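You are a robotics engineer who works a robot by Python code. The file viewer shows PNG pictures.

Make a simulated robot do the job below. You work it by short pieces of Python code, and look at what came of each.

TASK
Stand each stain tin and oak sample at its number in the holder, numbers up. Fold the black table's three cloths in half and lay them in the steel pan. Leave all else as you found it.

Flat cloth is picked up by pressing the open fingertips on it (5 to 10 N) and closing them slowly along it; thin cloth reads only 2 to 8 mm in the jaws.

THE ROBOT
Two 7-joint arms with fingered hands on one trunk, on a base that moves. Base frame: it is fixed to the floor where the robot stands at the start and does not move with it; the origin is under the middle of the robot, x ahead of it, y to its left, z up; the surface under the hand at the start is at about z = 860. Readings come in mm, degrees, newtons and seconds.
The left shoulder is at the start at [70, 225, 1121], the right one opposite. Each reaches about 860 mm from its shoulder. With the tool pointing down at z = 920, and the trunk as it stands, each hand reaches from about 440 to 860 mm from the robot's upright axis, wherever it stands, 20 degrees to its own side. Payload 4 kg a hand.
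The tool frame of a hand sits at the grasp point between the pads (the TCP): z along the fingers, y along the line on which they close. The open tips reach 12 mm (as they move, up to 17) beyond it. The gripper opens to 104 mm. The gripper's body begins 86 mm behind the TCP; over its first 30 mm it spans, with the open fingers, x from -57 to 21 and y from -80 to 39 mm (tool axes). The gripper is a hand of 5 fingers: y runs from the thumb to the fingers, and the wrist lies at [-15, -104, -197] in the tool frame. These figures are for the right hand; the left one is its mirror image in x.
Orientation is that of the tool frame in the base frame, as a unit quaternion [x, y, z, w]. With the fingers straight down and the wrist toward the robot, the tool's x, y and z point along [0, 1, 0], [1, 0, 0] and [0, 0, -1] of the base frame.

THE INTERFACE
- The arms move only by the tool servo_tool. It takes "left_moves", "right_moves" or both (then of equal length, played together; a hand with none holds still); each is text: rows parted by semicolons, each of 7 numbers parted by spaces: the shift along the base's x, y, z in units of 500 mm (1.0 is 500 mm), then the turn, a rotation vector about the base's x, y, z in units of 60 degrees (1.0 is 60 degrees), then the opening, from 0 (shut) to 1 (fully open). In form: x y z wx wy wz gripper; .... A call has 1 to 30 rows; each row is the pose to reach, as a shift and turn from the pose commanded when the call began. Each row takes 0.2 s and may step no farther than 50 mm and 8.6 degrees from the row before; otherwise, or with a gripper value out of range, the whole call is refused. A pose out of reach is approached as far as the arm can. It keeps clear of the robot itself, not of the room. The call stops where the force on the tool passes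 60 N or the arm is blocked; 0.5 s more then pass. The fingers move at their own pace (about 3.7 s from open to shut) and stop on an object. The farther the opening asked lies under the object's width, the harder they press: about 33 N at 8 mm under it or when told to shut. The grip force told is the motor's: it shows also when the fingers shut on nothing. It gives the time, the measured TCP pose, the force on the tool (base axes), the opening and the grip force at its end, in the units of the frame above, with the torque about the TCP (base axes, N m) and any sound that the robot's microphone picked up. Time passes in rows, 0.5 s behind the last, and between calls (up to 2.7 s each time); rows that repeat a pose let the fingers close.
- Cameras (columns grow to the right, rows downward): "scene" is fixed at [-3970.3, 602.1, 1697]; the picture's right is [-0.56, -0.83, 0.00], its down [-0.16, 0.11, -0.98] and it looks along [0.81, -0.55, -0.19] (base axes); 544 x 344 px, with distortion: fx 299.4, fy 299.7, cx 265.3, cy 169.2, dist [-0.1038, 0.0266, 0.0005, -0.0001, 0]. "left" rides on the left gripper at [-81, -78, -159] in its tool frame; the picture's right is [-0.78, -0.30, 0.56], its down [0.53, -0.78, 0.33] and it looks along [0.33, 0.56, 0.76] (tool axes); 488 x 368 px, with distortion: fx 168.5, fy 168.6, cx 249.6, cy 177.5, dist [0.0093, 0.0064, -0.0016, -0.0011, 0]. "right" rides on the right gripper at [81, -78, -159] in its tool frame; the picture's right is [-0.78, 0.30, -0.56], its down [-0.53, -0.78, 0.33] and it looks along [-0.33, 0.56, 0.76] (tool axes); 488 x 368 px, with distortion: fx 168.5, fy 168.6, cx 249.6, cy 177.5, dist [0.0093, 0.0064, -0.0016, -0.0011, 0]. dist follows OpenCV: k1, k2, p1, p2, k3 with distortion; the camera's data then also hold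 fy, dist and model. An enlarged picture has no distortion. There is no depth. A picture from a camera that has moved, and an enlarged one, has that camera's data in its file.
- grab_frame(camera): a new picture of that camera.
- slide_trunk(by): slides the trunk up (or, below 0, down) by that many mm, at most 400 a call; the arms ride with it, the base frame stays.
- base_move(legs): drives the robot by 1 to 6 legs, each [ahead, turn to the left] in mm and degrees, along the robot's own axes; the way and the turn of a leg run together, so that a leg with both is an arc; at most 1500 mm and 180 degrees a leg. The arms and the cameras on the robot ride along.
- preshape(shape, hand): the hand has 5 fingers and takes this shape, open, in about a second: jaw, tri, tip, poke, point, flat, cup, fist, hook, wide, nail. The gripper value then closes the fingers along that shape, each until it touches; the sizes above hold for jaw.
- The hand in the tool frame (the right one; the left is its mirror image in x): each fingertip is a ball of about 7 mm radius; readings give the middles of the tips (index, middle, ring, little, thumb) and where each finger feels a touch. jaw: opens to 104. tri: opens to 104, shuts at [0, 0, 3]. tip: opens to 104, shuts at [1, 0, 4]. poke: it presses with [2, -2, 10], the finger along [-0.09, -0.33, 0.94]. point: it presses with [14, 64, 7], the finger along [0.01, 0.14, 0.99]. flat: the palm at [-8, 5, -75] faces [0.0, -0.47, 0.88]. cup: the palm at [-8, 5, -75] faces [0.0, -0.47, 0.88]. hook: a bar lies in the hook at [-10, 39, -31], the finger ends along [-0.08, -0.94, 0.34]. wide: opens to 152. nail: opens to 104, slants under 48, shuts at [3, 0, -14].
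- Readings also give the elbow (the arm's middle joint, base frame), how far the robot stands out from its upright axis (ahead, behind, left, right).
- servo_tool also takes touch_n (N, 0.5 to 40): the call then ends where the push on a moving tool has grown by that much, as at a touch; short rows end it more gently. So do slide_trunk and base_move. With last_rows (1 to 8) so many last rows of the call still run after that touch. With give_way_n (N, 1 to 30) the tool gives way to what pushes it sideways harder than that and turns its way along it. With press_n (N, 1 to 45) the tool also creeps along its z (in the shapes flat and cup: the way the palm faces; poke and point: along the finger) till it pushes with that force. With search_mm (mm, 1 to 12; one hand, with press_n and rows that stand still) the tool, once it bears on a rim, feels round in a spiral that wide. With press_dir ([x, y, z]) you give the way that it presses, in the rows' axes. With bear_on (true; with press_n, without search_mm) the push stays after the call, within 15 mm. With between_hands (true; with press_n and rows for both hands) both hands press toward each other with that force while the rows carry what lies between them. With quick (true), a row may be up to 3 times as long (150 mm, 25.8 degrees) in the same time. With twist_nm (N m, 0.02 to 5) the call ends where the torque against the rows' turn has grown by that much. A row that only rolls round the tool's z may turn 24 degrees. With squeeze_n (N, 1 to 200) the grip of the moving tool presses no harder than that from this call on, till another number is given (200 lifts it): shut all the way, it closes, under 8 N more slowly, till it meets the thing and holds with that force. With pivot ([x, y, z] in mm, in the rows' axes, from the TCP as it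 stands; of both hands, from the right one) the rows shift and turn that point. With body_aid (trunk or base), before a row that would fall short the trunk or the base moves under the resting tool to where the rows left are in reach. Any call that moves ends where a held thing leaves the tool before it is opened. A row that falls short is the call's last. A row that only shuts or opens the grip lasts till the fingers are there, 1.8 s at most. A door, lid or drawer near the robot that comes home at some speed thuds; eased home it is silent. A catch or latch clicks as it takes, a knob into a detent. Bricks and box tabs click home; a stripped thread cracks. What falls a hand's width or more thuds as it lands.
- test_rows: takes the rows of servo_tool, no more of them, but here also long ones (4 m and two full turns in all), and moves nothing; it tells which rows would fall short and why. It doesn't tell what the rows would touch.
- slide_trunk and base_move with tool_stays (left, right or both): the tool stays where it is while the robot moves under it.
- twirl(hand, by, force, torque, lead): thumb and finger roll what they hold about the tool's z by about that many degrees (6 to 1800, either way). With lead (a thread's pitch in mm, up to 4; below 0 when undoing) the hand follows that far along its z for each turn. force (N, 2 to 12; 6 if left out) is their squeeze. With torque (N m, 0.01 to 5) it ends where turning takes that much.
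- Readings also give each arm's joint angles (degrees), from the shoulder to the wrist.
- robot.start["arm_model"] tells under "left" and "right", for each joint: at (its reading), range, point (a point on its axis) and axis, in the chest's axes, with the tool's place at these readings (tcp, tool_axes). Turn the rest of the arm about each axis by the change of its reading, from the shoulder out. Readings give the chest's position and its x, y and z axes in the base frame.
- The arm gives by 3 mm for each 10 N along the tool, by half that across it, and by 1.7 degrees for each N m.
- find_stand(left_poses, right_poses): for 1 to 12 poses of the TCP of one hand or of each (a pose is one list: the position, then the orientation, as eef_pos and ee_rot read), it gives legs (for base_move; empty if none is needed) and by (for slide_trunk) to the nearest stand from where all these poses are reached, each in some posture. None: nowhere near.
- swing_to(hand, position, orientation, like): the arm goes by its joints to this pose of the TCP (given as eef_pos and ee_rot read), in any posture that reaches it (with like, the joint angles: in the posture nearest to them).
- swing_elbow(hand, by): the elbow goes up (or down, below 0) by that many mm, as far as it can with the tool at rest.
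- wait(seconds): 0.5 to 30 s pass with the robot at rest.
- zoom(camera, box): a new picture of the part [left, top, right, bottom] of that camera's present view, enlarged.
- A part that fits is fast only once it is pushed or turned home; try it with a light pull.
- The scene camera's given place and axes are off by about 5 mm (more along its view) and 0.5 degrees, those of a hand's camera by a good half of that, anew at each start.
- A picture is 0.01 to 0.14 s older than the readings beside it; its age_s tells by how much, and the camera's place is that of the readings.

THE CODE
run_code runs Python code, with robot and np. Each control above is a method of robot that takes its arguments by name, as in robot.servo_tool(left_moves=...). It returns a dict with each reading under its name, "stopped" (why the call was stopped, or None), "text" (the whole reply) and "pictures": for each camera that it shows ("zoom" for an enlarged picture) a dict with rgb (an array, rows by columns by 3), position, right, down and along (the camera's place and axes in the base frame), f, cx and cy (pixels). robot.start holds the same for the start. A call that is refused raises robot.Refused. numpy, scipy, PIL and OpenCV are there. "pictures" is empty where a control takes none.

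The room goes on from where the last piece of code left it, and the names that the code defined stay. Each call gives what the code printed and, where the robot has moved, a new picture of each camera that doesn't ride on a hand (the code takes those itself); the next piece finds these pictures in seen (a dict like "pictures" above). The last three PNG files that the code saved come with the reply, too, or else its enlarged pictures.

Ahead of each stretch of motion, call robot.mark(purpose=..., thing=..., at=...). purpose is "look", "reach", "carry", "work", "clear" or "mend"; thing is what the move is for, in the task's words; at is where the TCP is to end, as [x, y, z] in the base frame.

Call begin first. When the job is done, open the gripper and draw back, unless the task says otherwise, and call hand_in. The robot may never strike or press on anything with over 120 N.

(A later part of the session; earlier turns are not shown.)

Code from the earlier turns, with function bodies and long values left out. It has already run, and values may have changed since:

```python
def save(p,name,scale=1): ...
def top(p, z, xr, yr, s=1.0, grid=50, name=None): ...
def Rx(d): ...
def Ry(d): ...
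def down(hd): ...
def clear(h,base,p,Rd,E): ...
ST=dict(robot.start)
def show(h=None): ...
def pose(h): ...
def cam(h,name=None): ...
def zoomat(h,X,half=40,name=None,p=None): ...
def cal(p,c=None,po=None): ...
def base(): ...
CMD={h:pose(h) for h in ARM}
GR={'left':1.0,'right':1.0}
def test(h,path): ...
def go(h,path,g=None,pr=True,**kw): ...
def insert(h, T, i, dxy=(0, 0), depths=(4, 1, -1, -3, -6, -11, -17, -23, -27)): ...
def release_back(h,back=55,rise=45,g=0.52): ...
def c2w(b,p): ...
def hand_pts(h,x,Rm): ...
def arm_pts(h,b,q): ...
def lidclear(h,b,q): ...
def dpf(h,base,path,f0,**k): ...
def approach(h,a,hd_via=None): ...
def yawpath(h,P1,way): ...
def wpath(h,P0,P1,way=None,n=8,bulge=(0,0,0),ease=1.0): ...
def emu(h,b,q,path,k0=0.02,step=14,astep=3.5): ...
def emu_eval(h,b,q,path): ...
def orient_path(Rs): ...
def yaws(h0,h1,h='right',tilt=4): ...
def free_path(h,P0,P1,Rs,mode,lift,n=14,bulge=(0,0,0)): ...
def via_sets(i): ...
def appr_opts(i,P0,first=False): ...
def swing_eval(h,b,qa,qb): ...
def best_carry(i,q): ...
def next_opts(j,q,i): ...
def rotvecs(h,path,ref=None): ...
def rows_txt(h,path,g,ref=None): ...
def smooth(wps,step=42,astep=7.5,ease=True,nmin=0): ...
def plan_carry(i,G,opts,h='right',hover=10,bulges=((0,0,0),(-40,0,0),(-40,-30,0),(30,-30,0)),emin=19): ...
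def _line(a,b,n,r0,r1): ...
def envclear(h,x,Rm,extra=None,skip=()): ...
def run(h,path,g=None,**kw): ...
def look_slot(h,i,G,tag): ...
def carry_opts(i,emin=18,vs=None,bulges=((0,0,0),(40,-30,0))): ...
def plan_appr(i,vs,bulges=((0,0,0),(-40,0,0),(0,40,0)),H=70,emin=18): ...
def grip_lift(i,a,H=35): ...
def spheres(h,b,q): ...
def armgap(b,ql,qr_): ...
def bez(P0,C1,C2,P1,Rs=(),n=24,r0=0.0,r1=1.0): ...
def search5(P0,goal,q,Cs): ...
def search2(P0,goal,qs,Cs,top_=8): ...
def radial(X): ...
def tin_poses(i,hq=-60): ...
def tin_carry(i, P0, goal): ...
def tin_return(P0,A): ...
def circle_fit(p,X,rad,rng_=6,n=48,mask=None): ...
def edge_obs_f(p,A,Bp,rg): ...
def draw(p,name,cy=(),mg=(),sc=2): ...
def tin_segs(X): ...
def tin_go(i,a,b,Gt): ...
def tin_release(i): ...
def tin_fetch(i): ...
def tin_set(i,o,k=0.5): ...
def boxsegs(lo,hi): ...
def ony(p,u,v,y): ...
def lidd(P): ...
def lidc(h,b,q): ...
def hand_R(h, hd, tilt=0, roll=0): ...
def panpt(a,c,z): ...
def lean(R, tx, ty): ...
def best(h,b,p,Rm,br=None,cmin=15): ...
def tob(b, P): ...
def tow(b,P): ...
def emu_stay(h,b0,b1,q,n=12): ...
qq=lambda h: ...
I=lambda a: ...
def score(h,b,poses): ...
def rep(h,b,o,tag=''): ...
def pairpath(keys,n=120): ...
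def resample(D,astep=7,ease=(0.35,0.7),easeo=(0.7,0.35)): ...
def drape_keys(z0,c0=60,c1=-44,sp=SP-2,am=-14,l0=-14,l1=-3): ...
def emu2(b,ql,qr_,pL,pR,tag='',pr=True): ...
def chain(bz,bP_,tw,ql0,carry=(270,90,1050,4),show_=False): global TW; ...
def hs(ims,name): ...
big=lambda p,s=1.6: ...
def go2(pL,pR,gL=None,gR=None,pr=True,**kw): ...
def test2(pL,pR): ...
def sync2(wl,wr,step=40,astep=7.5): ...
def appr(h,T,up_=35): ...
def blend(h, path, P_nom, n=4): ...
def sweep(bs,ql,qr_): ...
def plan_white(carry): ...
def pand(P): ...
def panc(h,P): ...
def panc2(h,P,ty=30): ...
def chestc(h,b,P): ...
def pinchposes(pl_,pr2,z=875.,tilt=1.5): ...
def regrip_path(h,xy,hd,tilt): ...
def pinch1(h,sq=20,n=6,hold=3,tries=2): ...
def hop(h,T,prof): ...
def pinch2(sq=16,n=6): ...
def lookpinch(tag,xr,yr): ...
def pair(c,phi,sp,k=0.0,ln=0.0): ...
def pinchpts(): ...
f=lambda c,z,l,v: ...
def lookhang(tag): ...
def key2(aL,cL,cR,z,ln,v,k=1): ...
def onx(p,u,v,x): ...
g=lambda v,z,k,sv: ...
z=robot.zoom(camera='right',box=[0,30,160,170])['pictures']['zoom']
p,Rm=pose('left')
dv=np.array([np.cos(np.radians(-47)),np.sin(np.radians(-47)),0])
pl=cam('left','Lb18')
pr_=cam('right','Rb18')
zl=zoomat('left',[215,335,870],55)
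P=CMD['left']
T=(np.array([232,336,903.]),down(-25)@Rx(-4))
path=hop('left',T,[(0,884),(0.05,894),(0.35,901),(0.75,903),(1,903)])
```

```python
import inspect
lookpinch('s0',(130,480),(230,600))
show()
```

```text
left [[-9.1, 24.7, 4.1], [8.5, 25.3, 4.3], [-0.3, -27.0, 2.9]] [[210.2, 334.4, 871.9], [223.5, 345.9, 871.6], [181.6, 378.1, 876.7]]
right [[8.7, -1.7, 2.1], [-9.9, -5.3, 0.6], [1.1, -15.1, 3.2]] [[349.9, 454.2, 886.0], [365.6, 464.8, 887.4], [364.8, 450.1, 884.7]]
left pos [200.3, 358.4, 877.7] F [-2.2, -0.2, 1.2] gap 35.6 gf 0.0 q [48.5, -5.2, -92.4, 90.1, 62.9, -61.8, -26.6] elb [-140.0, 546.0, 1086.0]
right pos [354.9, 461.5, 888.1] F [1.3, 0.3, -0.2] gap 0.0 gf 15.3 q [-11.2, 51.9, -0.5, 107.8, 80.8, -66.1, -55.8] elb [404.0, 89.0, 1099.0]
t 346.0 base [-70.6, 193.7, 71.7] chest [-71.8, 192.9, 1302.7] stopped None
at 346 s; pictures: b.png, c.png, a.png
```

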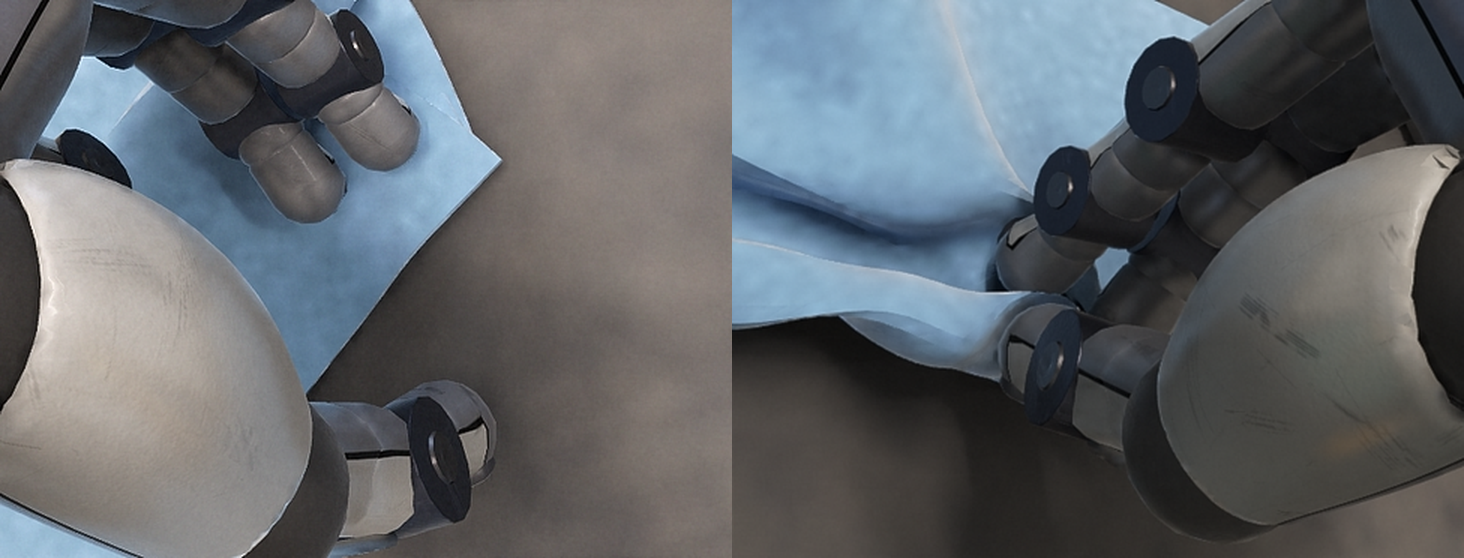

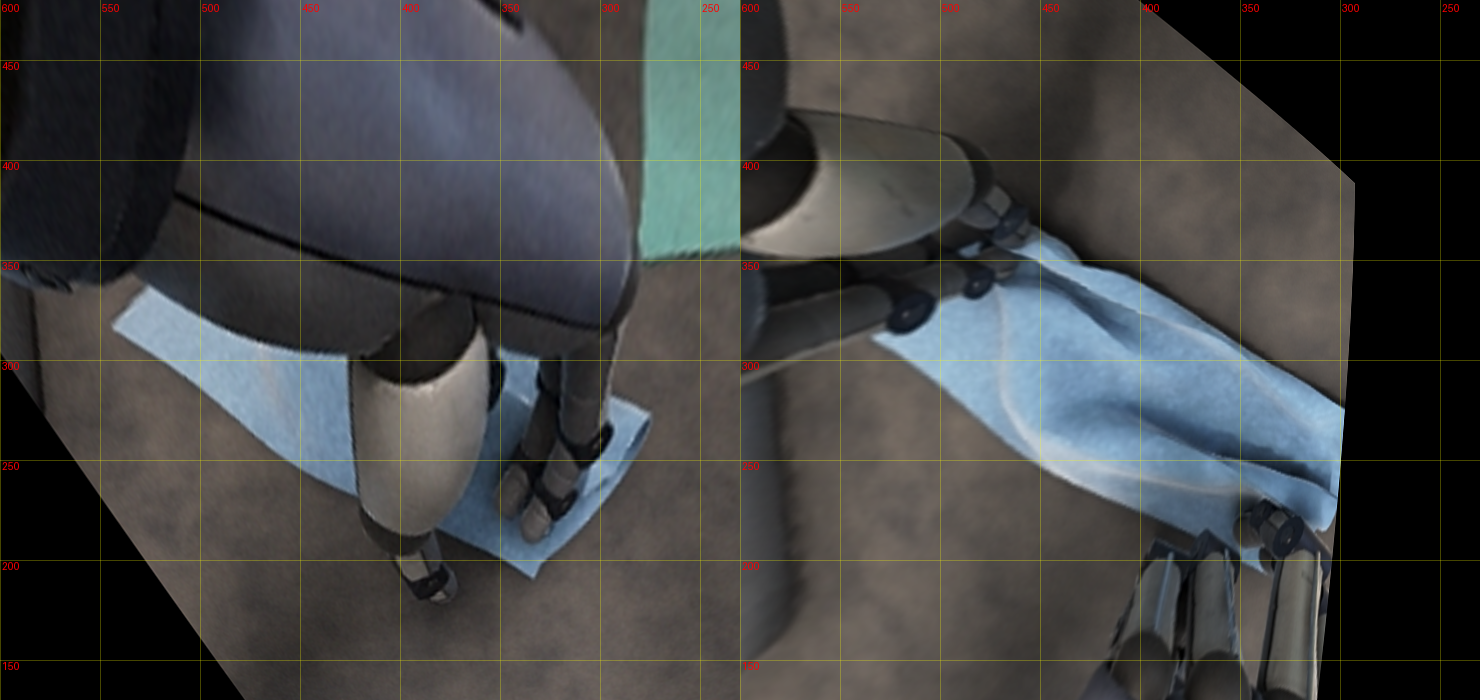

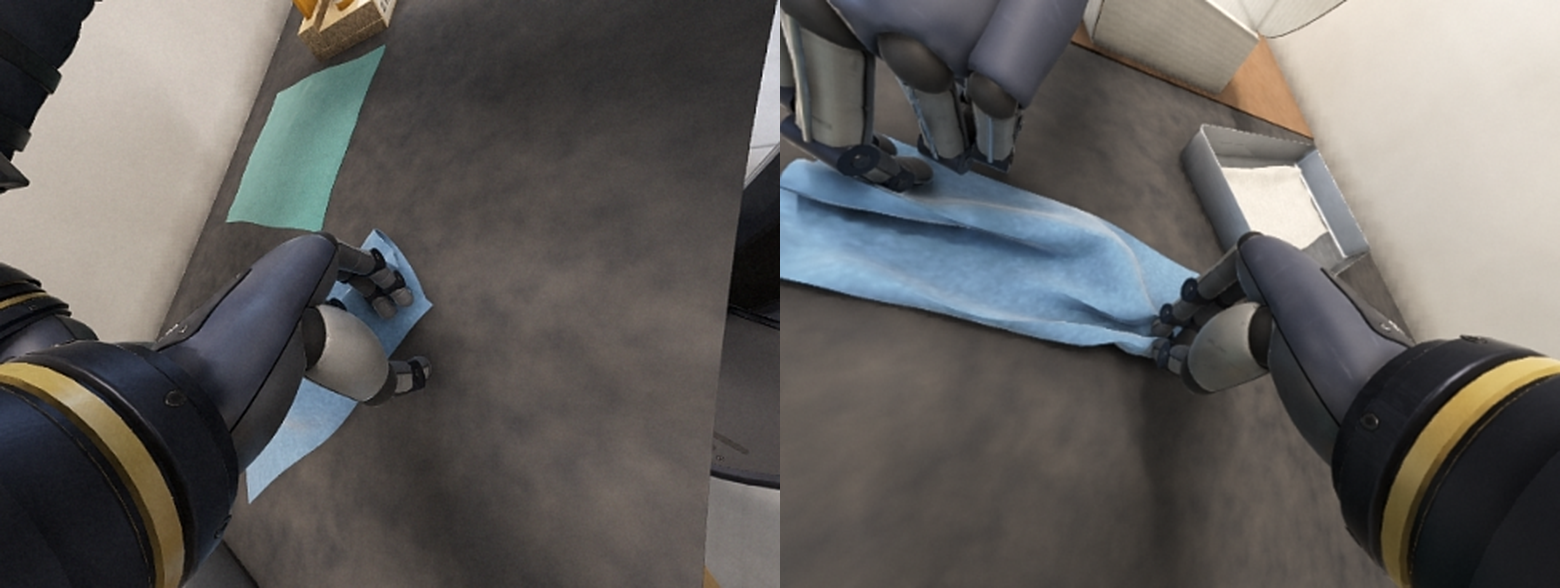

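```python
T=(np.array([232,336,903.]),down(-25)@Rx(-4))
pth=hop('left',T,[(0,888),(0.05,897),(0.25,903),(0.5,905),(0.75,905),(0.92,904),(1,903)])
b=base();o=emu('left',b,qq('left'),pth);rep('left',b,o,'hop')
robot.mark(purpose='mend',thing='blue cloth',at=T[0].tolist())
r=go('left',pth,[0.35,0.35,0.35,0.33,0.3,0.28,0.28])
lookpinch('s1',(130,480),(230,600))
```

```text
hop left err 0.4 mg 18 cl 51 lid 60 q [41, -5, -89, 97, 41, -58, 1] elb [-152, 521, 1057]
left pos [231.6, 334.8, 901.5] F [-0.6, 0.4, 0.5] gap 29.2 gf 0.1 q [41.0, -4.6, -89.3, 97.2, 41.2, -58.5, 0.6] elb [-152.0, 519.0, 1056.0]
t 347.9 base [-70.6, 193.7, 71.7] chest [-71.8, 192.8, 1302.8] stopped None
["left joints allow a turn about the tool's z of: [50.0, -30.0]", 'stops so far: 1']
left [[-8.7, 20.8, 4.2], [9.3, 21.1, 3.4], [1.2, -21.5, 3.4]] [[247.0, 318.0, 898.7], [254.8, 334.2, 899.5], [212.9, 344.9, 896.7]]
right [[8.7, -1.7, 2.1], [-9.9, -5.3, 0.6], [1.1, -15.1, 3.2]] [[349.9, 454.1, 885.9], [365.6, 464.7, 887.3], [364.8, 450.0, 884.6]]
at 348 s; pictures: scene, b.png, c.png, a.png
```

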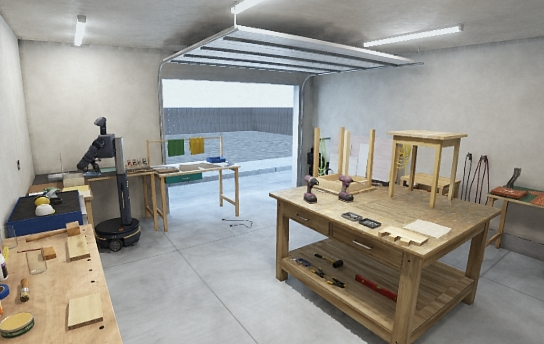

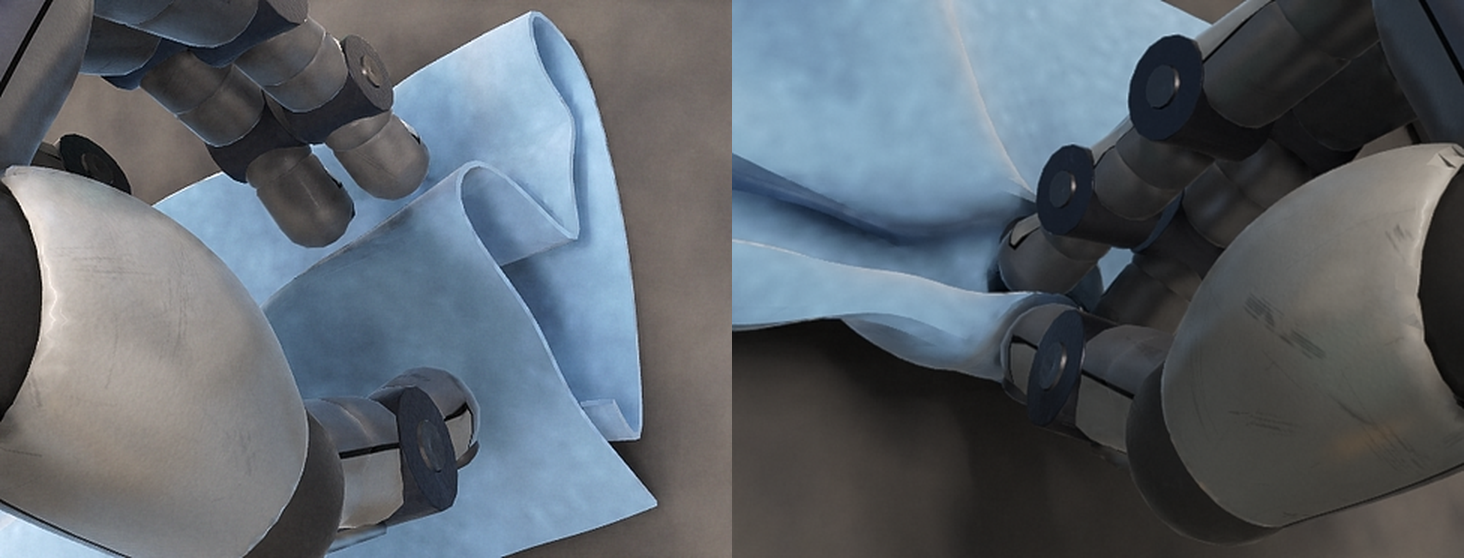

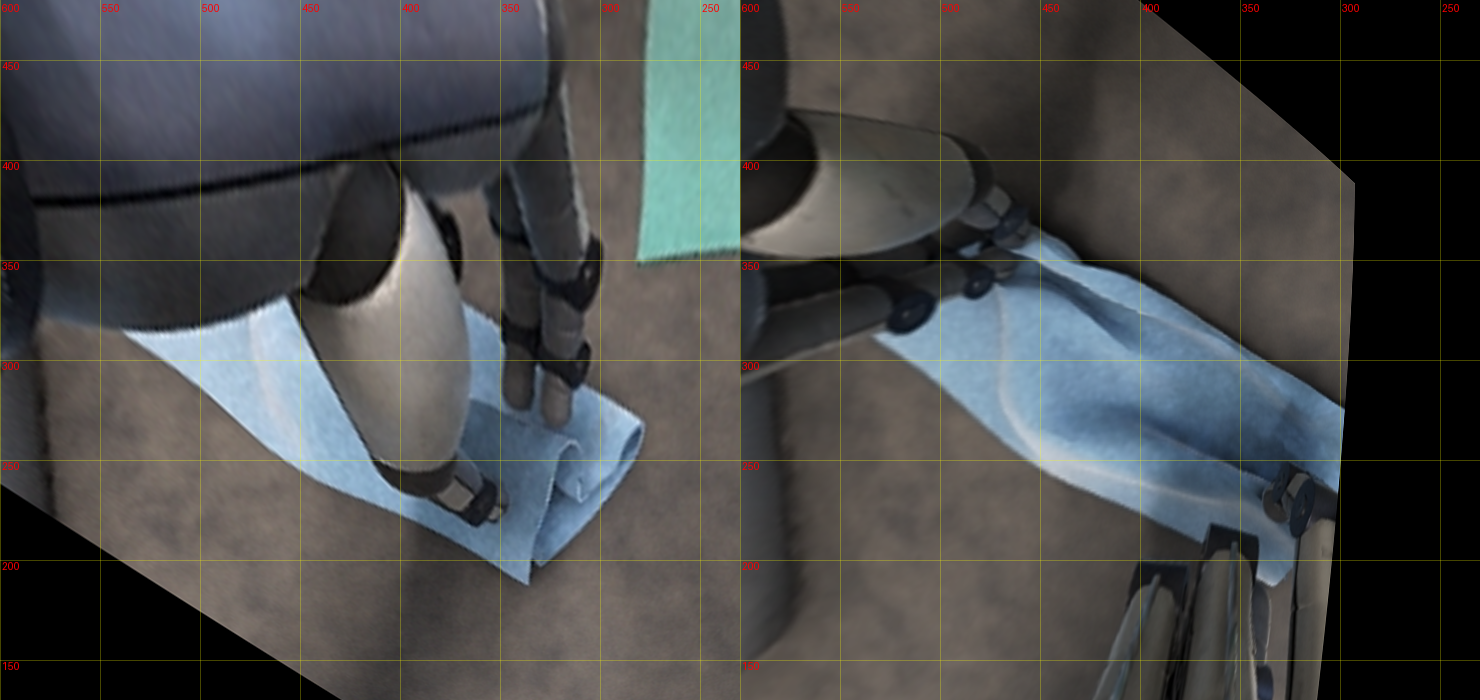

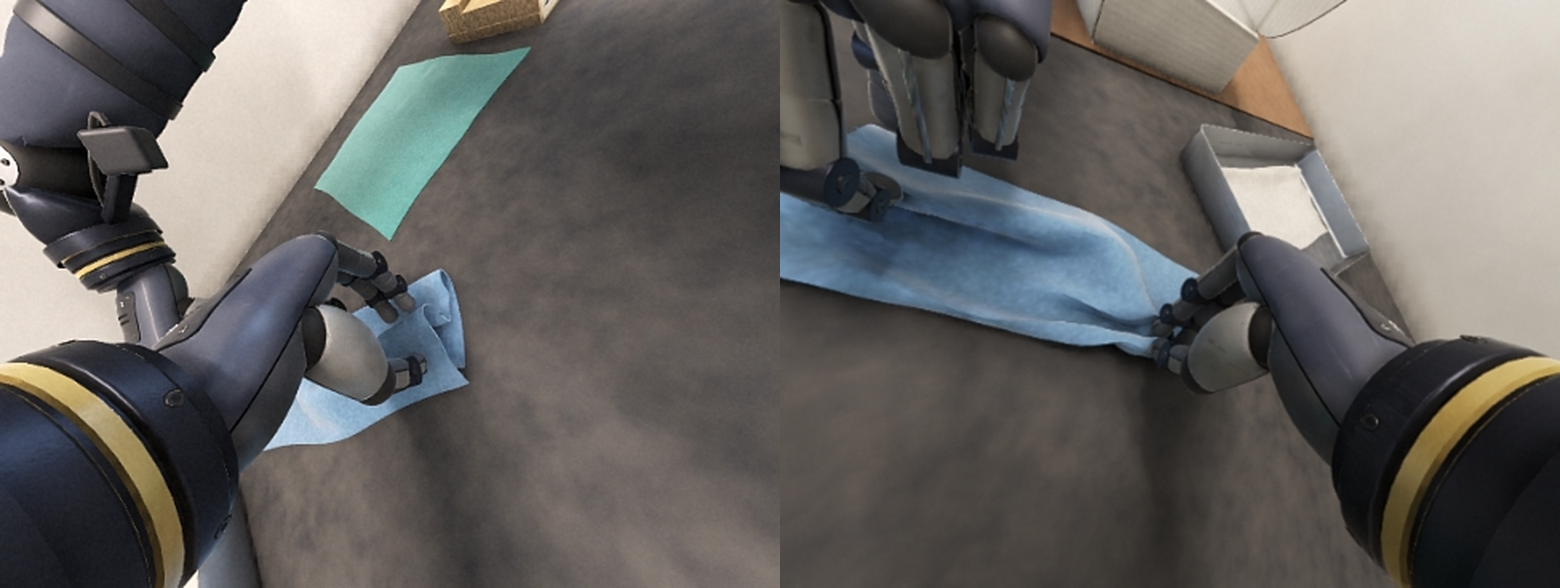

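```python
z1=zoomat('left',np.array([215,318,866.]),26)
z2=zoomat('left',np.array([235,310,868.]),45)
hs([big(z1,1.6),big(z2,1.6)],'a.png')
top(cal(z2),861.5,(170,300),(260,380),s=6,grid=10,name='b.png')
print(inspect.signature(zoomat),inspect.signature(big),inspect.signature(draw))
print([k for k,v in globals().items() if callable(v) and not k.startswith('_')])
```

```text
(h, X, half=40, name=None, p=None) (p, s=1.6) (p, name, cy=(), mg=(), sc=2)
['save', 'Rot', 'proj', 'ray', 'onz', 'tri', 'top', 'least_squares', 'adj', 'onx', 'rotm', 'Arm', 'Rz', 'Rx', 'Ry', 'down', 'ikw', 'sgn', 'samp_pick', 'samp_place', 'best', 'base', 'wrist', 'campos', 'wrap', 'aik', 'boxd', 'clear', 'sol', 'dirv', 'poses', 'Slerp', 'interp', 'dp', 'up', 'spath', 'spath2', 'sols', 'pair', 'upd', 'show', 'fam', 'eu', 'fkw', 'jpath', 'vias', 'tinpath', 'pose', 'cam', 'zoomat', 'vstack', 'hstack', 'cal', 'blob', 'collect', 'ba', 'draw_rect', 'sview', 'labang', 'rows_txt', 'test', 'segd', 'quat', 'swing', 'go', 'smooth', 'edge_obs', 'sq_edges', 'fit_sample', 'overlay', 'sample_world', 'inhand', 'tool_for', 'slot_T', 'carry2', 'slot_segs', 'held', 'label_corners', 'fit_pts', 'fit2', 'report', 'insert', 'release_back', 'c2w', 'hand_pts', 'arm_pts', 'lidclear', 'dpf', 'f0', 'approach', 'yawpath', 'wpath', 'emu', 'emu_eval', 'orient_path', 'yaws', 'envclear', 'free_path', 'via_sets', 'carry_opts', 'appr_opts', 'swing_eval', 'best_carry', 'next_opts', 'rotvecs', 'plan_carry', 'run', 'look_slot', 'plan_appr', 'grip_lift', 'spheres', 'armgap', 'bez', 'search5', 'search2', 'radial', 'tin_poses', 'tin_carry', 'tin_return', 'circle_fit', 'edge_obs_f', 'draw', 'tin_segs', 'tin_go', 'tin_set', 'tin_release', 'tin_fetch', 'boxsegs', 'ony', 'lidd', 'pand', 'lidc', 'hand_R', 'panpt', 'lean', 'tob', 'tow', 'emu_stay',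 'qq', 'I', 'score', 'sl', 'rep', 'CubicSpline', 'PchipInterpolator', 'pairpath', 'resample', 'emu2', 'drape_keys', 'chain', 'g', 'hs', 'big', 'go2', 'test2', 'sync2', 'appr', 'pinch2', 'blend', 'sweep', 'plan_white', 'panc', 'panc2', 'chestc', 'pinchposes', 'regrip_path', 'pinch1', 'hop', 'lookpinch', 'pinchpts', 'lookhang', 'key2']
at 348 s; pictures: a.png, b.png
```

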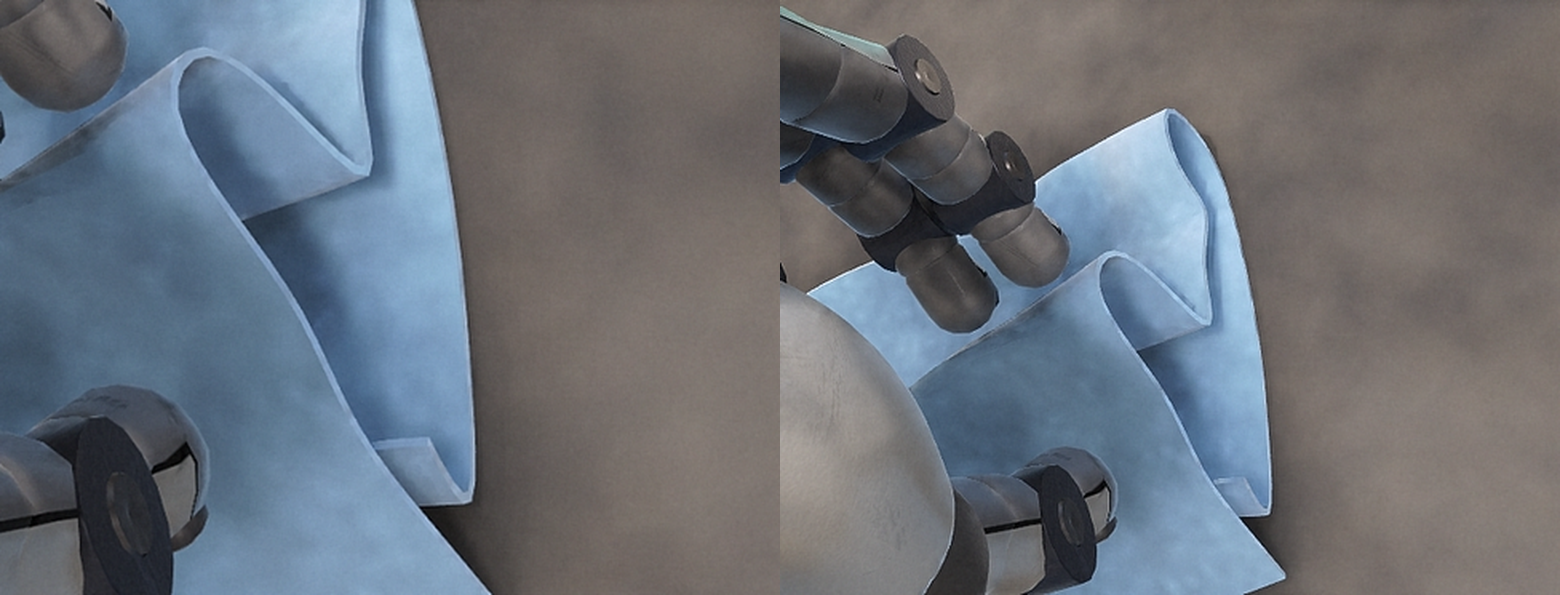

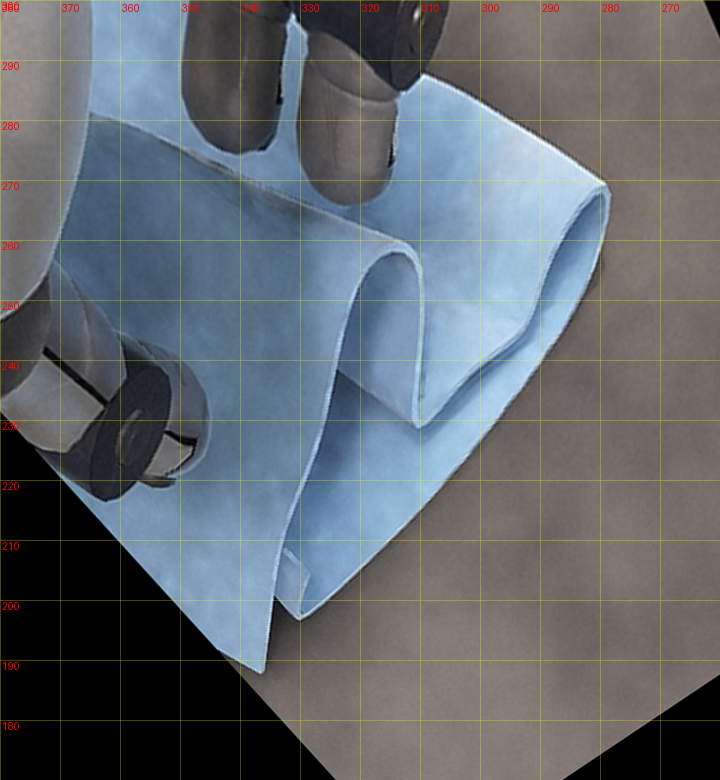

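```python
b=base();print(b)
for hd in (0,12,25,35,45,55):
    th=np.array([215.5,336.1]);d=np.array([np.cos(np.radians(hd)),np.sin(np.radians(hd))])
    T=(np.r_[th+d*30,874],down(hd)@Rx(1.5))
    pth=smooth([CMD['left'],(T[0]+[0,0,25],T[1]),T],30,7)
    o=emu('left',b,qq('left'),pth);rep('left',b,o,str(hd));print('   chest',chestc('left',b,T),'gap',armgap(b,o[-1,:7],qq('right')))
```

```text
(-71.8, 192.8, np.float64(71.76616446192403), 1302.8)
0 left err 0.5 mg 13 cl 24 lid 41 q [32, -10, -90, 93, 18, -69, 26] elb [-138, 470, 1031]
   chest 72.89117621696303 gap 83.45008066936082
12 left err 0.5 mg 12 cl 18 lid 40 q [29, -11, -89, 93, 9, -74, 37] elb [-139, 452, 1022]
   chest 60.72560263783866 gap 81.43844289816944
25 left err 0.6 mg 11 cl 8 lid 37 q [25, -12, -88, 93, 0, -80, 47] elb [-138, 431, 1015]
   chest 50.518735930195746 gap 82.17679285438285
35 left err 0.5 mg 9 cl 2 lid 35 q [23, -13, -88, 92, -6, -85, 54] elb [-135, 416, 1011]
   chest 45.77431904361039 gap 80.95662258323875
45 left err 0.6 mg 8 cl -11 lid 34 q [20, -15, -87, 91, -12, -89, 61] elb [-131, 398, 1008]
   chest 44.39578715118965 gap 77.49543986830713
55 left err 0.5 mg 6 cl -20 lid 33 q [16, -17, -86, 89, -18, -94, 67] elb [-126, 378, 1006]
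   chest 46.57491484105563 gap 77.85234718067248
at 348 s; pictures: none, as the robot has not moved
```

```python
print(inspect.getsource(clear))
for hd in (40,48,55):
  for ln in (0,7,-7):
    th=np.array([214.5,336.5]);d=np.array([np.cos(np.radians(hd)),np.sin(np.radians(hd))])
    T=(np.r_[th+d*30,874],down(hd)@Rx(1.5)@Ry(ln))
    pth=smooth([CMD['left'],(T[0]+[0,0,25],T[1]),T],30,7)
    o=emu('left',b,qq('left'),pth);rep('left',b,o,str((hd,ln)));print('   chest',round(chestc('left',b,T)),'gap',round(armgap(b,o[-1,:7],qq('right'))),'wrist',I(T[0]+T[1]@[15,-104,-197]))
for bh in (58,50):
    b1=(b[0],b[1],bh,b[3])
    ol=emu_stay('left',b,b1,qq('left'));orr=emu_stay('right',b,b1,qq('right'));ql=rep('left',b1,ol,'stay');qr=rep('right',b1,orr,'stay')
    hd=55;d=np.array([np.cos(np.radians(hd)),np.sin(np.radians(hd))]);T=(np.r_[th+d*30,874],down(hd)@Rx(1.5))
    pth=smooth([CMD['left'],(T[0]+[0,0,25],T[1]),T],30,7);o=emu('left',b1,ql,pth);rep('left',b1,o,str(bh))
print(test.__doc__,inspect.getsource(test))
```

```text
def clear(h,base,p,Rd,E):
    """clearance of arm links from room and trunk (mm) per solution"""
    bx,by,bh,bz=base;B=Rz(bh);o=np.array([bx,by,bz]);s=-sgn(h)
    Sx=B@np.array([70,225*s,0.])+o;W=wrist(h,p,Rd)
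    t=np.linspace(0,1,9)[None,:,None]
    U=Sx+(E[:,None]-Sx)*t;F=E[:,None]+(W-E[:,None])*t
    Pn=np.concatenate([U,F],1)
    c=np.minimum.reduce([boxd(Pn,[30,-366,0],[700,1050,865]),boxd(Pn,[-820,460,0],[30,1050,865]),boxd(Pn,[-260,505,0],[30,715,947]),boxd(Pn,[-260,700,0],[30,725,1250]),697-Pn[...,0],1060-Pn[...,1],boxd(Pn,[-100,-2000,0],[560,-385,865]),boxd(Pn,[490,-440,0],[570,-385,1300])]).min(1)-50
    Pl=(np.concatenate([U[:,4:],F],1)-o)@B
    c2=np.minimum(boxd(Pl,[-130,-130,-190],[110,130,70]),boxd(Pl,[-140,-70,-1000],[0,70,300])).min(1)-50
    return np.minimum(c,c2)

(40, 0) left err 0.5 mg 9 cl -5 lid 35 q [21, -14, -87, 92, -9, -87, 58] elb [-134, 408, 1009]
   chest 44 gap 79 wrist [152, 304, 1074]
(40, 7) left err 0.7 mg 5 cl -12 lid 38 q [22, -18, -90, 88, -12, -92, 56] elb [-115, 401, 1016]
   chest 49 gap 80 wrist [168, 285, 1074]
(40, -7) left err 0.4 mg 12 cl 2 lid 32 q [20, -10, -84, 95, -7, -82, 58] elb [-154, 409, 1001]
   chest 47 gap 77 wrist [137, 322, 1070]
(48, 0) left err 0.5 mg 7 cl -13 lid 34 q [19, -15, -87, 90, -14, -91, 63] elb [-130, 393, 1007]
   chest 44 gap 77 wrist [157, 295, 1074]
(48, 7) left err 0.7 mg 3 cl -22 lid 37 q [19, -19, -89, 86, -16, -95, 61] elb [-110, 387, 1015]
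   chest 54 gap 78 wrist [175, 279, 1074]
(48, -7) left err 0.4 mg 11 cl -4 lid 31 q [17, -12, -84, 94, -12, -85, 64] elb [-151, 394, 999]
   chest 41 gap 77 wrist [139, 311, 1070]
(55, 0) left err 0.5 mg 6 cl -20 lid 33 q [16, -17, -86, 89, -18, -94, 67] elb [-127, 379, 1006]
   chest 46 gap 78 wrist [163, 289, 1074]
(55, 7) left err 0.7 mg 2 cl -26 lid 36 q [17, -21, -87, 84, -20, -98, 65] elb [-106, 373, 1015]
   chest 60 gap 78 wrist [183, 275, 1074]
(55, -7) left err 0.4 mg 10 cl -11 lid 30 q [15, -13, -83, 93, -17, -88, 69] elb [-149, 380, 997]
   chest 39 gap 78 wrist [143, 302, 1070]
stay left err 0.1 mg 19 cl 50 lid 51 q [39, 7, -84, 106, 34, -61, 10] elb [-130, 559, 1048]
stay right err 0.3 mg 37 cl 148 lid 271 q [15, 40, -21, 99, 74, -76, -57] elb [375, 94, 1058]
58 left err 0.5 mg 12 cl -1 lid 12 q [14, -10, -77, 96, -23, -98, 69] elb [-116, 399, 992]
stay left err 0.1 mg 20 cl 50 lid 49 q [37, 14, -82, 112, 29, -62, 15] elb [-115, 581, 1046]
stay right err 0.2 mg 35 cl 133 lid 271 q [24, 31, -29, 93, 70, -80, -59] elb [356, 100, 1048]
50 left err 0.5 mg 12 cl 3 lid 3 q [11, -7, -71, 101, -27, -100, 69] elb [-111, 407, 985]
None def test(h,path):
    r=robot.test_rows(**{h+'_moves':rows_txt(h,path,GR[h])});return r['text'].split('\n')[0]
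at 348 s; pictures: none, as the robot has not moved
```

```python
hd=44;d=np.array([np.cos(np.radians(hd)),np.sin(np.radians(hd))]);th=np.array([213,337.5])
T=(np.r_[th+d*31.5,879],down(hd)@Rx(1.5)@Ry(-5))
pth=hop('left',T,[(0.05,903),(0.15,903),(0.26,903),(0.37,903),(0.48,903),(0.59,903),(0.70,903),(0.81,902),(0.91,900),(0.98,895),(1,886),(1,879)])
o=emu('left',b,qq('left'),pth);rep('left',b,o,'');print(test('left',pth))
robot.mark(purpose='reach',thing='blue cloth',at=T[0].tolist())
r=go('left',pth,0.45)
lookpinch('s2',(130,480),(230,600))
```

```text
left err 0.5 mg 11 cl -1 lid 33 q [20, -12, -85, 94, -10, -86, 61] elb [-146, 405, 1003]
every row is in reach
left pos [235.8, 359.2, 876.8] F [-1.0, 0.5, 2.0] gap 45.9 gf 0.1 q [44.5, -13.9, -104.2, 94.1, 11.1, -85.0, 87.7] elb [-102.0, 506.0, 1075.0]
t 351.5 base [-70.6, 193.7, 71.7] chest [-71.5, 193.0, 1303.6] stopped None
["left joints allow a turn about the tool's z of: [70.0, 0.0]", 'stops so far: 1']
left [[-8.9, 29.9, 4.3], [8.7, 29.9, 4.2], [-0.1, -30.7, 2.4]] [[263.6, 373.3, 872.5], [251.4, 385.9, 871.0], [213.9, 337.6, 875.2]]
right [[8.7, -1.7, 2.1], [-9.9, -5.3, 0.6], [1.1, -15.1, 3.2]] [[350.0, 454.3, 885.8], [365.7, 464.9, 887.2], [364.9, 450.2, 884.5]]
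at 352 s; pictures: scene, b.png, c.png, a.png
```

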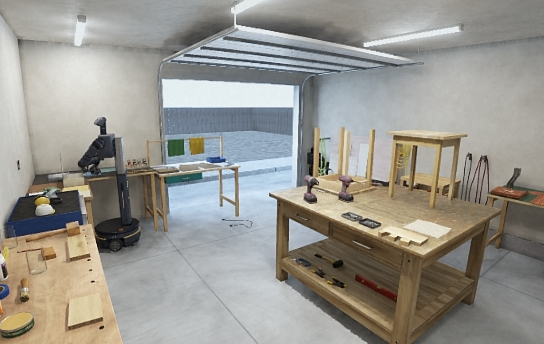

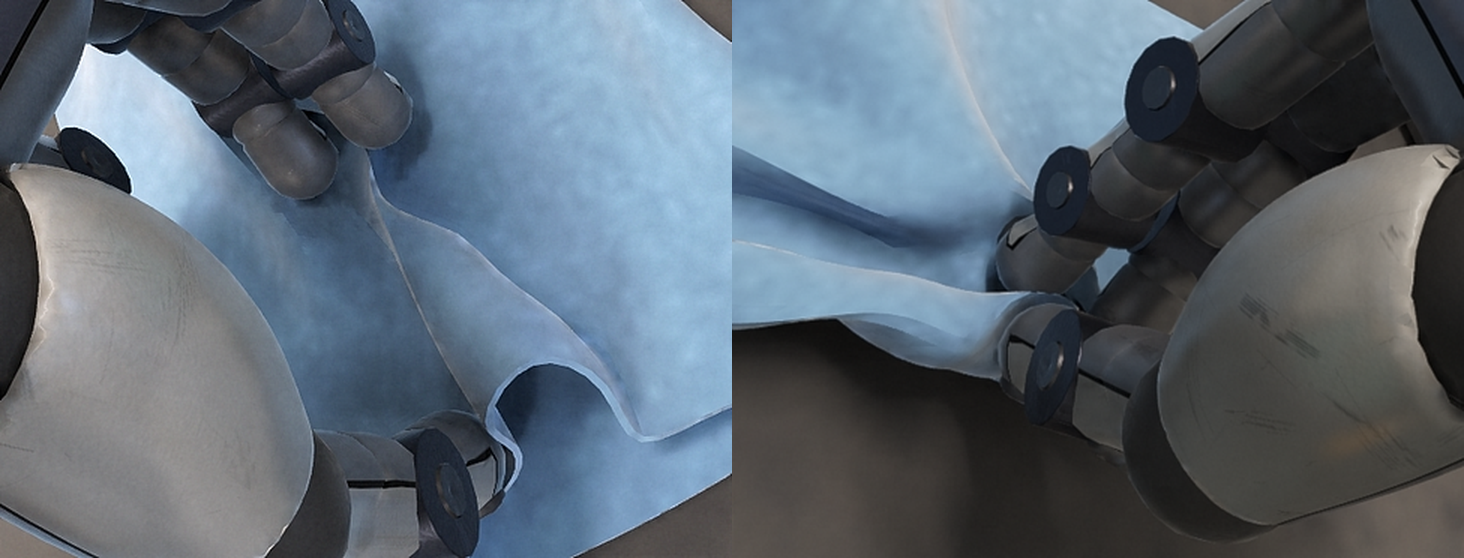

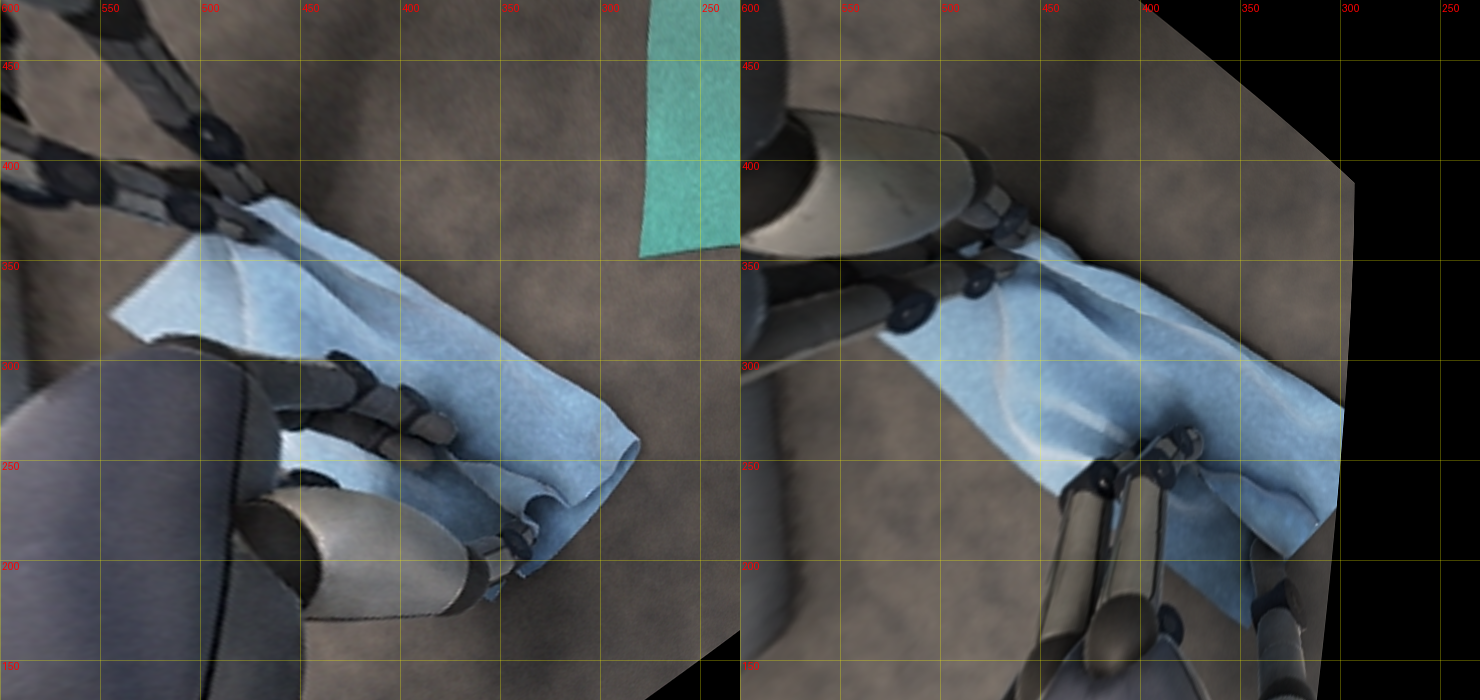

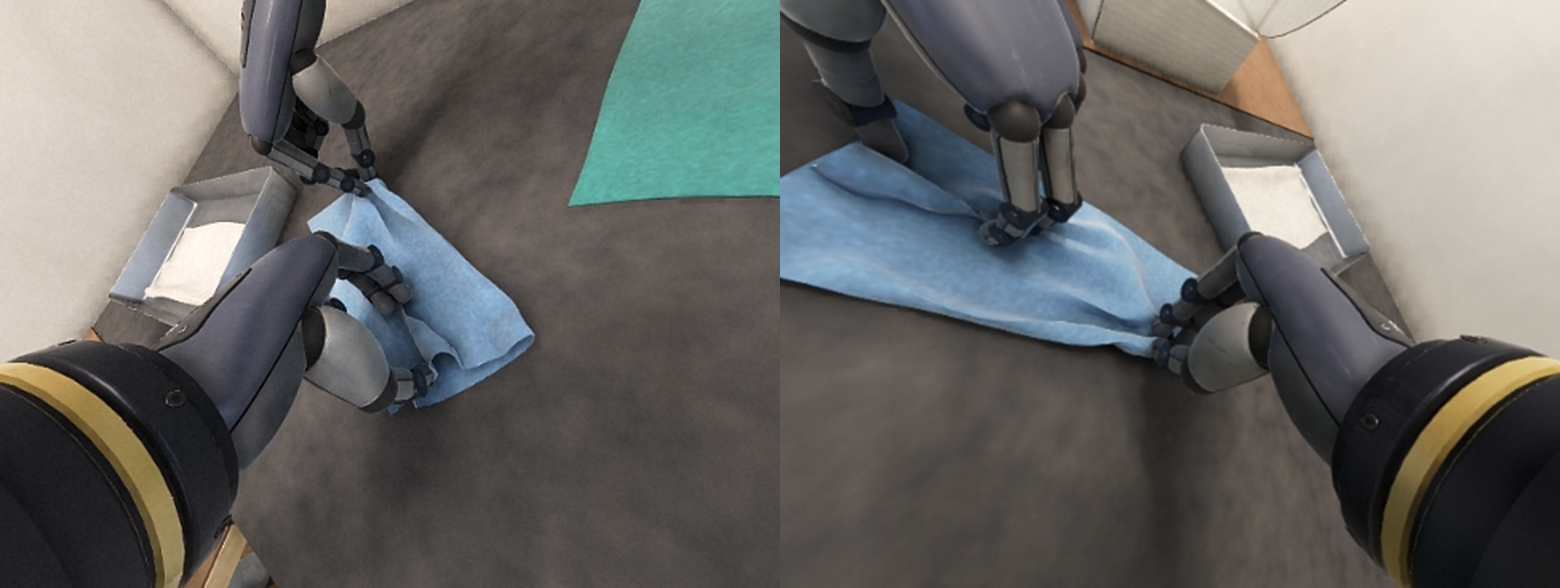

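```python
z1=zoomat('left',np.array([205,335,866.]),45)
z2=zoomat('right',np.array([215,345,866.]),45)
hs([big(z1,1.6),big(z2,1.6)],'a.png')
hs([top(cal(z1),861.5,(150,290),(270,400),s=5,grid=10),top(cal(z2),861.5,(150,290),(270,400),s=5,grid=10)],'b.png')
print(ST['text'] if 'text' in ST else '')
```

```text
time: 0.0
left_eef_pos: [354.2, 446.0, 1063.3]
left_ee_rot: [0.707, 0.707, -0.001, 0.001]
left_wrist_force: [0.0, 0.0, 0.0]
left_moment: [0.0, 0.0, 0.0]
left_finger_gap: 103.7
left_finger_force: 0.2
left_shape: jaw
left_fingertips: [[-5.6, 57.8, 2.6], [11.1, 59.3, 3.6], [28.1, 59.7, 0.0], [43.2, 57.7, -18.4], [-0.1, -59.1, 1.9]]
left_joint angles: [-28.2, 73.0, 71.0, 125.8, 87.1, -98.0, 19.8]
left_elbow: [39.0, 546.0, 1049.0]
right_eef_pos: [440.8, 9.0, 1103.4]
right_ee_rot: [0.707, 0.707, -0.001, 0.0]
right_wrist_force: [0.0, 0.0, 0.0]
right_moment: [0.0, 0.0, 0.0]
right_finger_gap: 103.7
right_finger_force: 0.1
right_shape: jaw
right_fingertips: [[6.4, 57.8, 3.5], [-11.4, 58.6, 4.2], [-28.1, 58.4, 0.5], [-42.5, 57.1, -19.7], [0.3, -58.7, 2.0]]
right_joint angles: [118.1, 19.3, -83.9, 112.5, -96.5, 96.1, -87.6]
right_elbow: [350.0, -315.0, 1273.0]
trunk travel left (down, up): [-616.0, 324.0]
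robot x, y, heading: [-0.1, 3.0, -0.1]
stands out: [520.0, 270.0, 610.0, 370.0]
chest position: [0.2, 0.2, 1120.8]
chest axes: [[1.0, 0.0, -0.0001], [0.0, 1.0, -0.0002], [0.0001, 0.0002, 1.0]]
at 352 s; pictures: a.png, b.png
```

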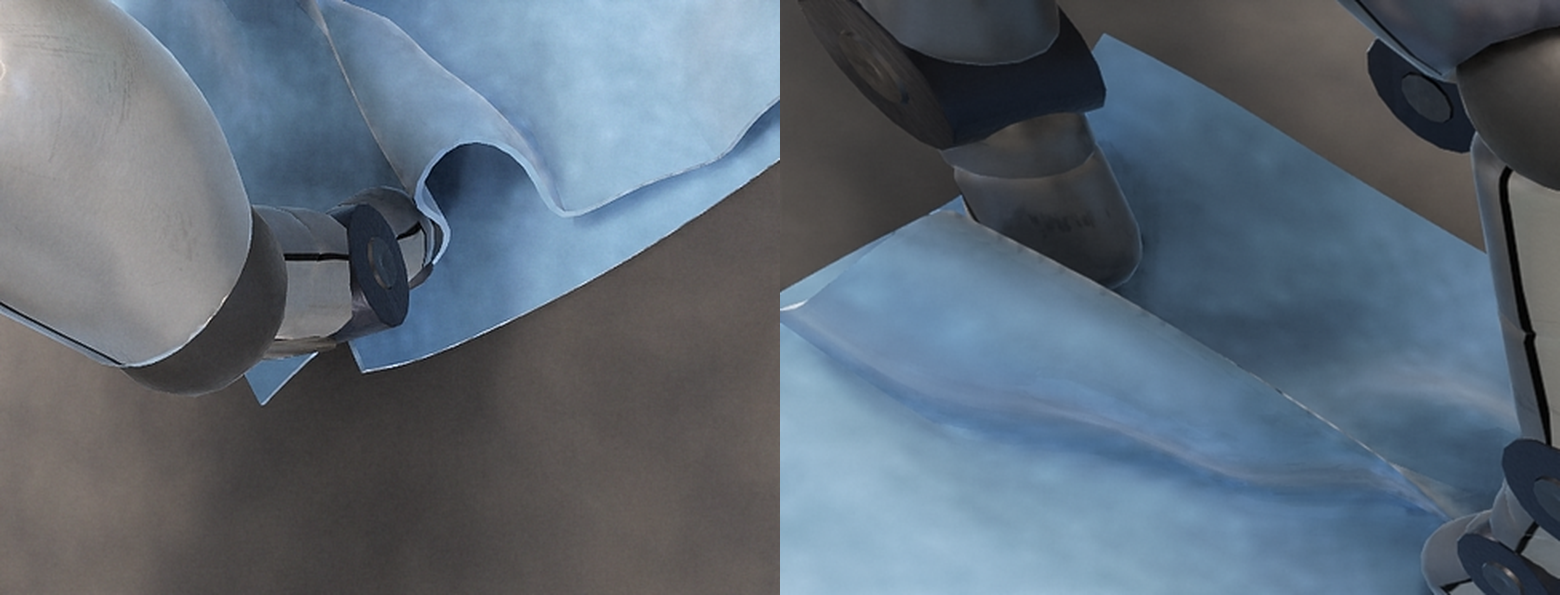

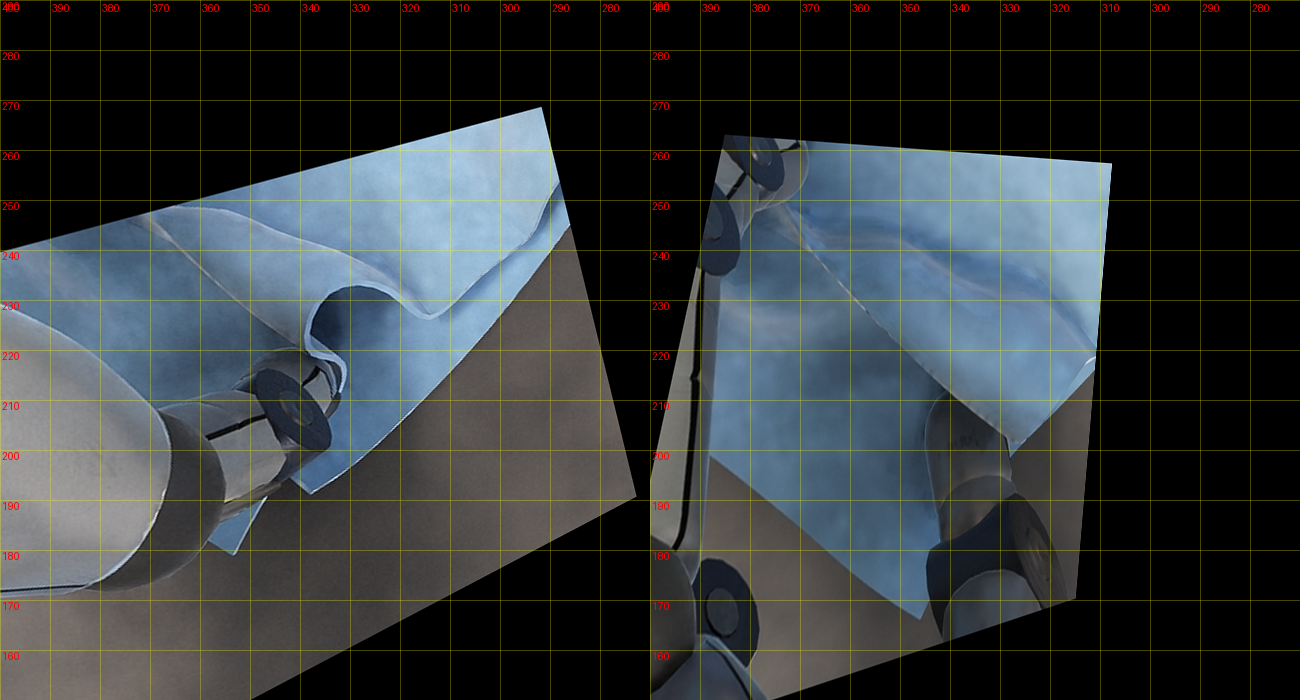

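```python
P=CMD['left'];R2=down(44)@Rx(-3)@Ry(-5)
fp=np.array([0,30,4.2]);p2=P[0]+P[1]@fp-R2@fp+np.r_[d*2,0]
print(p2)
robot.mark(purpose='work',thing='blue cloth',at=p2.tolist())
g0=GR['left'];rows=[(p2,R2)]*9
r=go('left',rows,[g0]*5+[0]*4,press_n=6,squeeze_n=16)
lookpinch('s3',(130,480),(230,600))
```

```text
[236.9 360.6 876.6]
left pos [237.6, 359.4, 873.7] F [-0.4, 2.0, 6.4] gap 0.0 gf 16.1 q [43.9, -13.5, -106.7, 94.5, 5.7, -84.4, 90.1] elb [-105.0, 504.0, 1072.0]
t 356.1 base [-70.6, 193.7, 71.7] chest [-71.9, 192.6, 1303.6] stopped None
["left joints allow a turn about the tool's z of: [80.0, 0.0]", 'stops so far: 1']
left [[-4.6, -0.2, 3.1], [8.9, -1.9, 3.1], [0.5, -14.7, 2.4]] [[240.9, 355.9, 871.0], [230.4, 364.4, 869.7], [227.0, 349.5, 870.5]]
right [[8.7, -1.7, 2.1], [-9.9, -5.3, 0.6], [1.1, -15.1, 3.2]] [[349.7, 453.9, 886.0], [365.4, 464.5, 887.4], [364.6, 449.8, 884.7]]
at 356 s; pictures: scene, b.png, c.png, a.png
```

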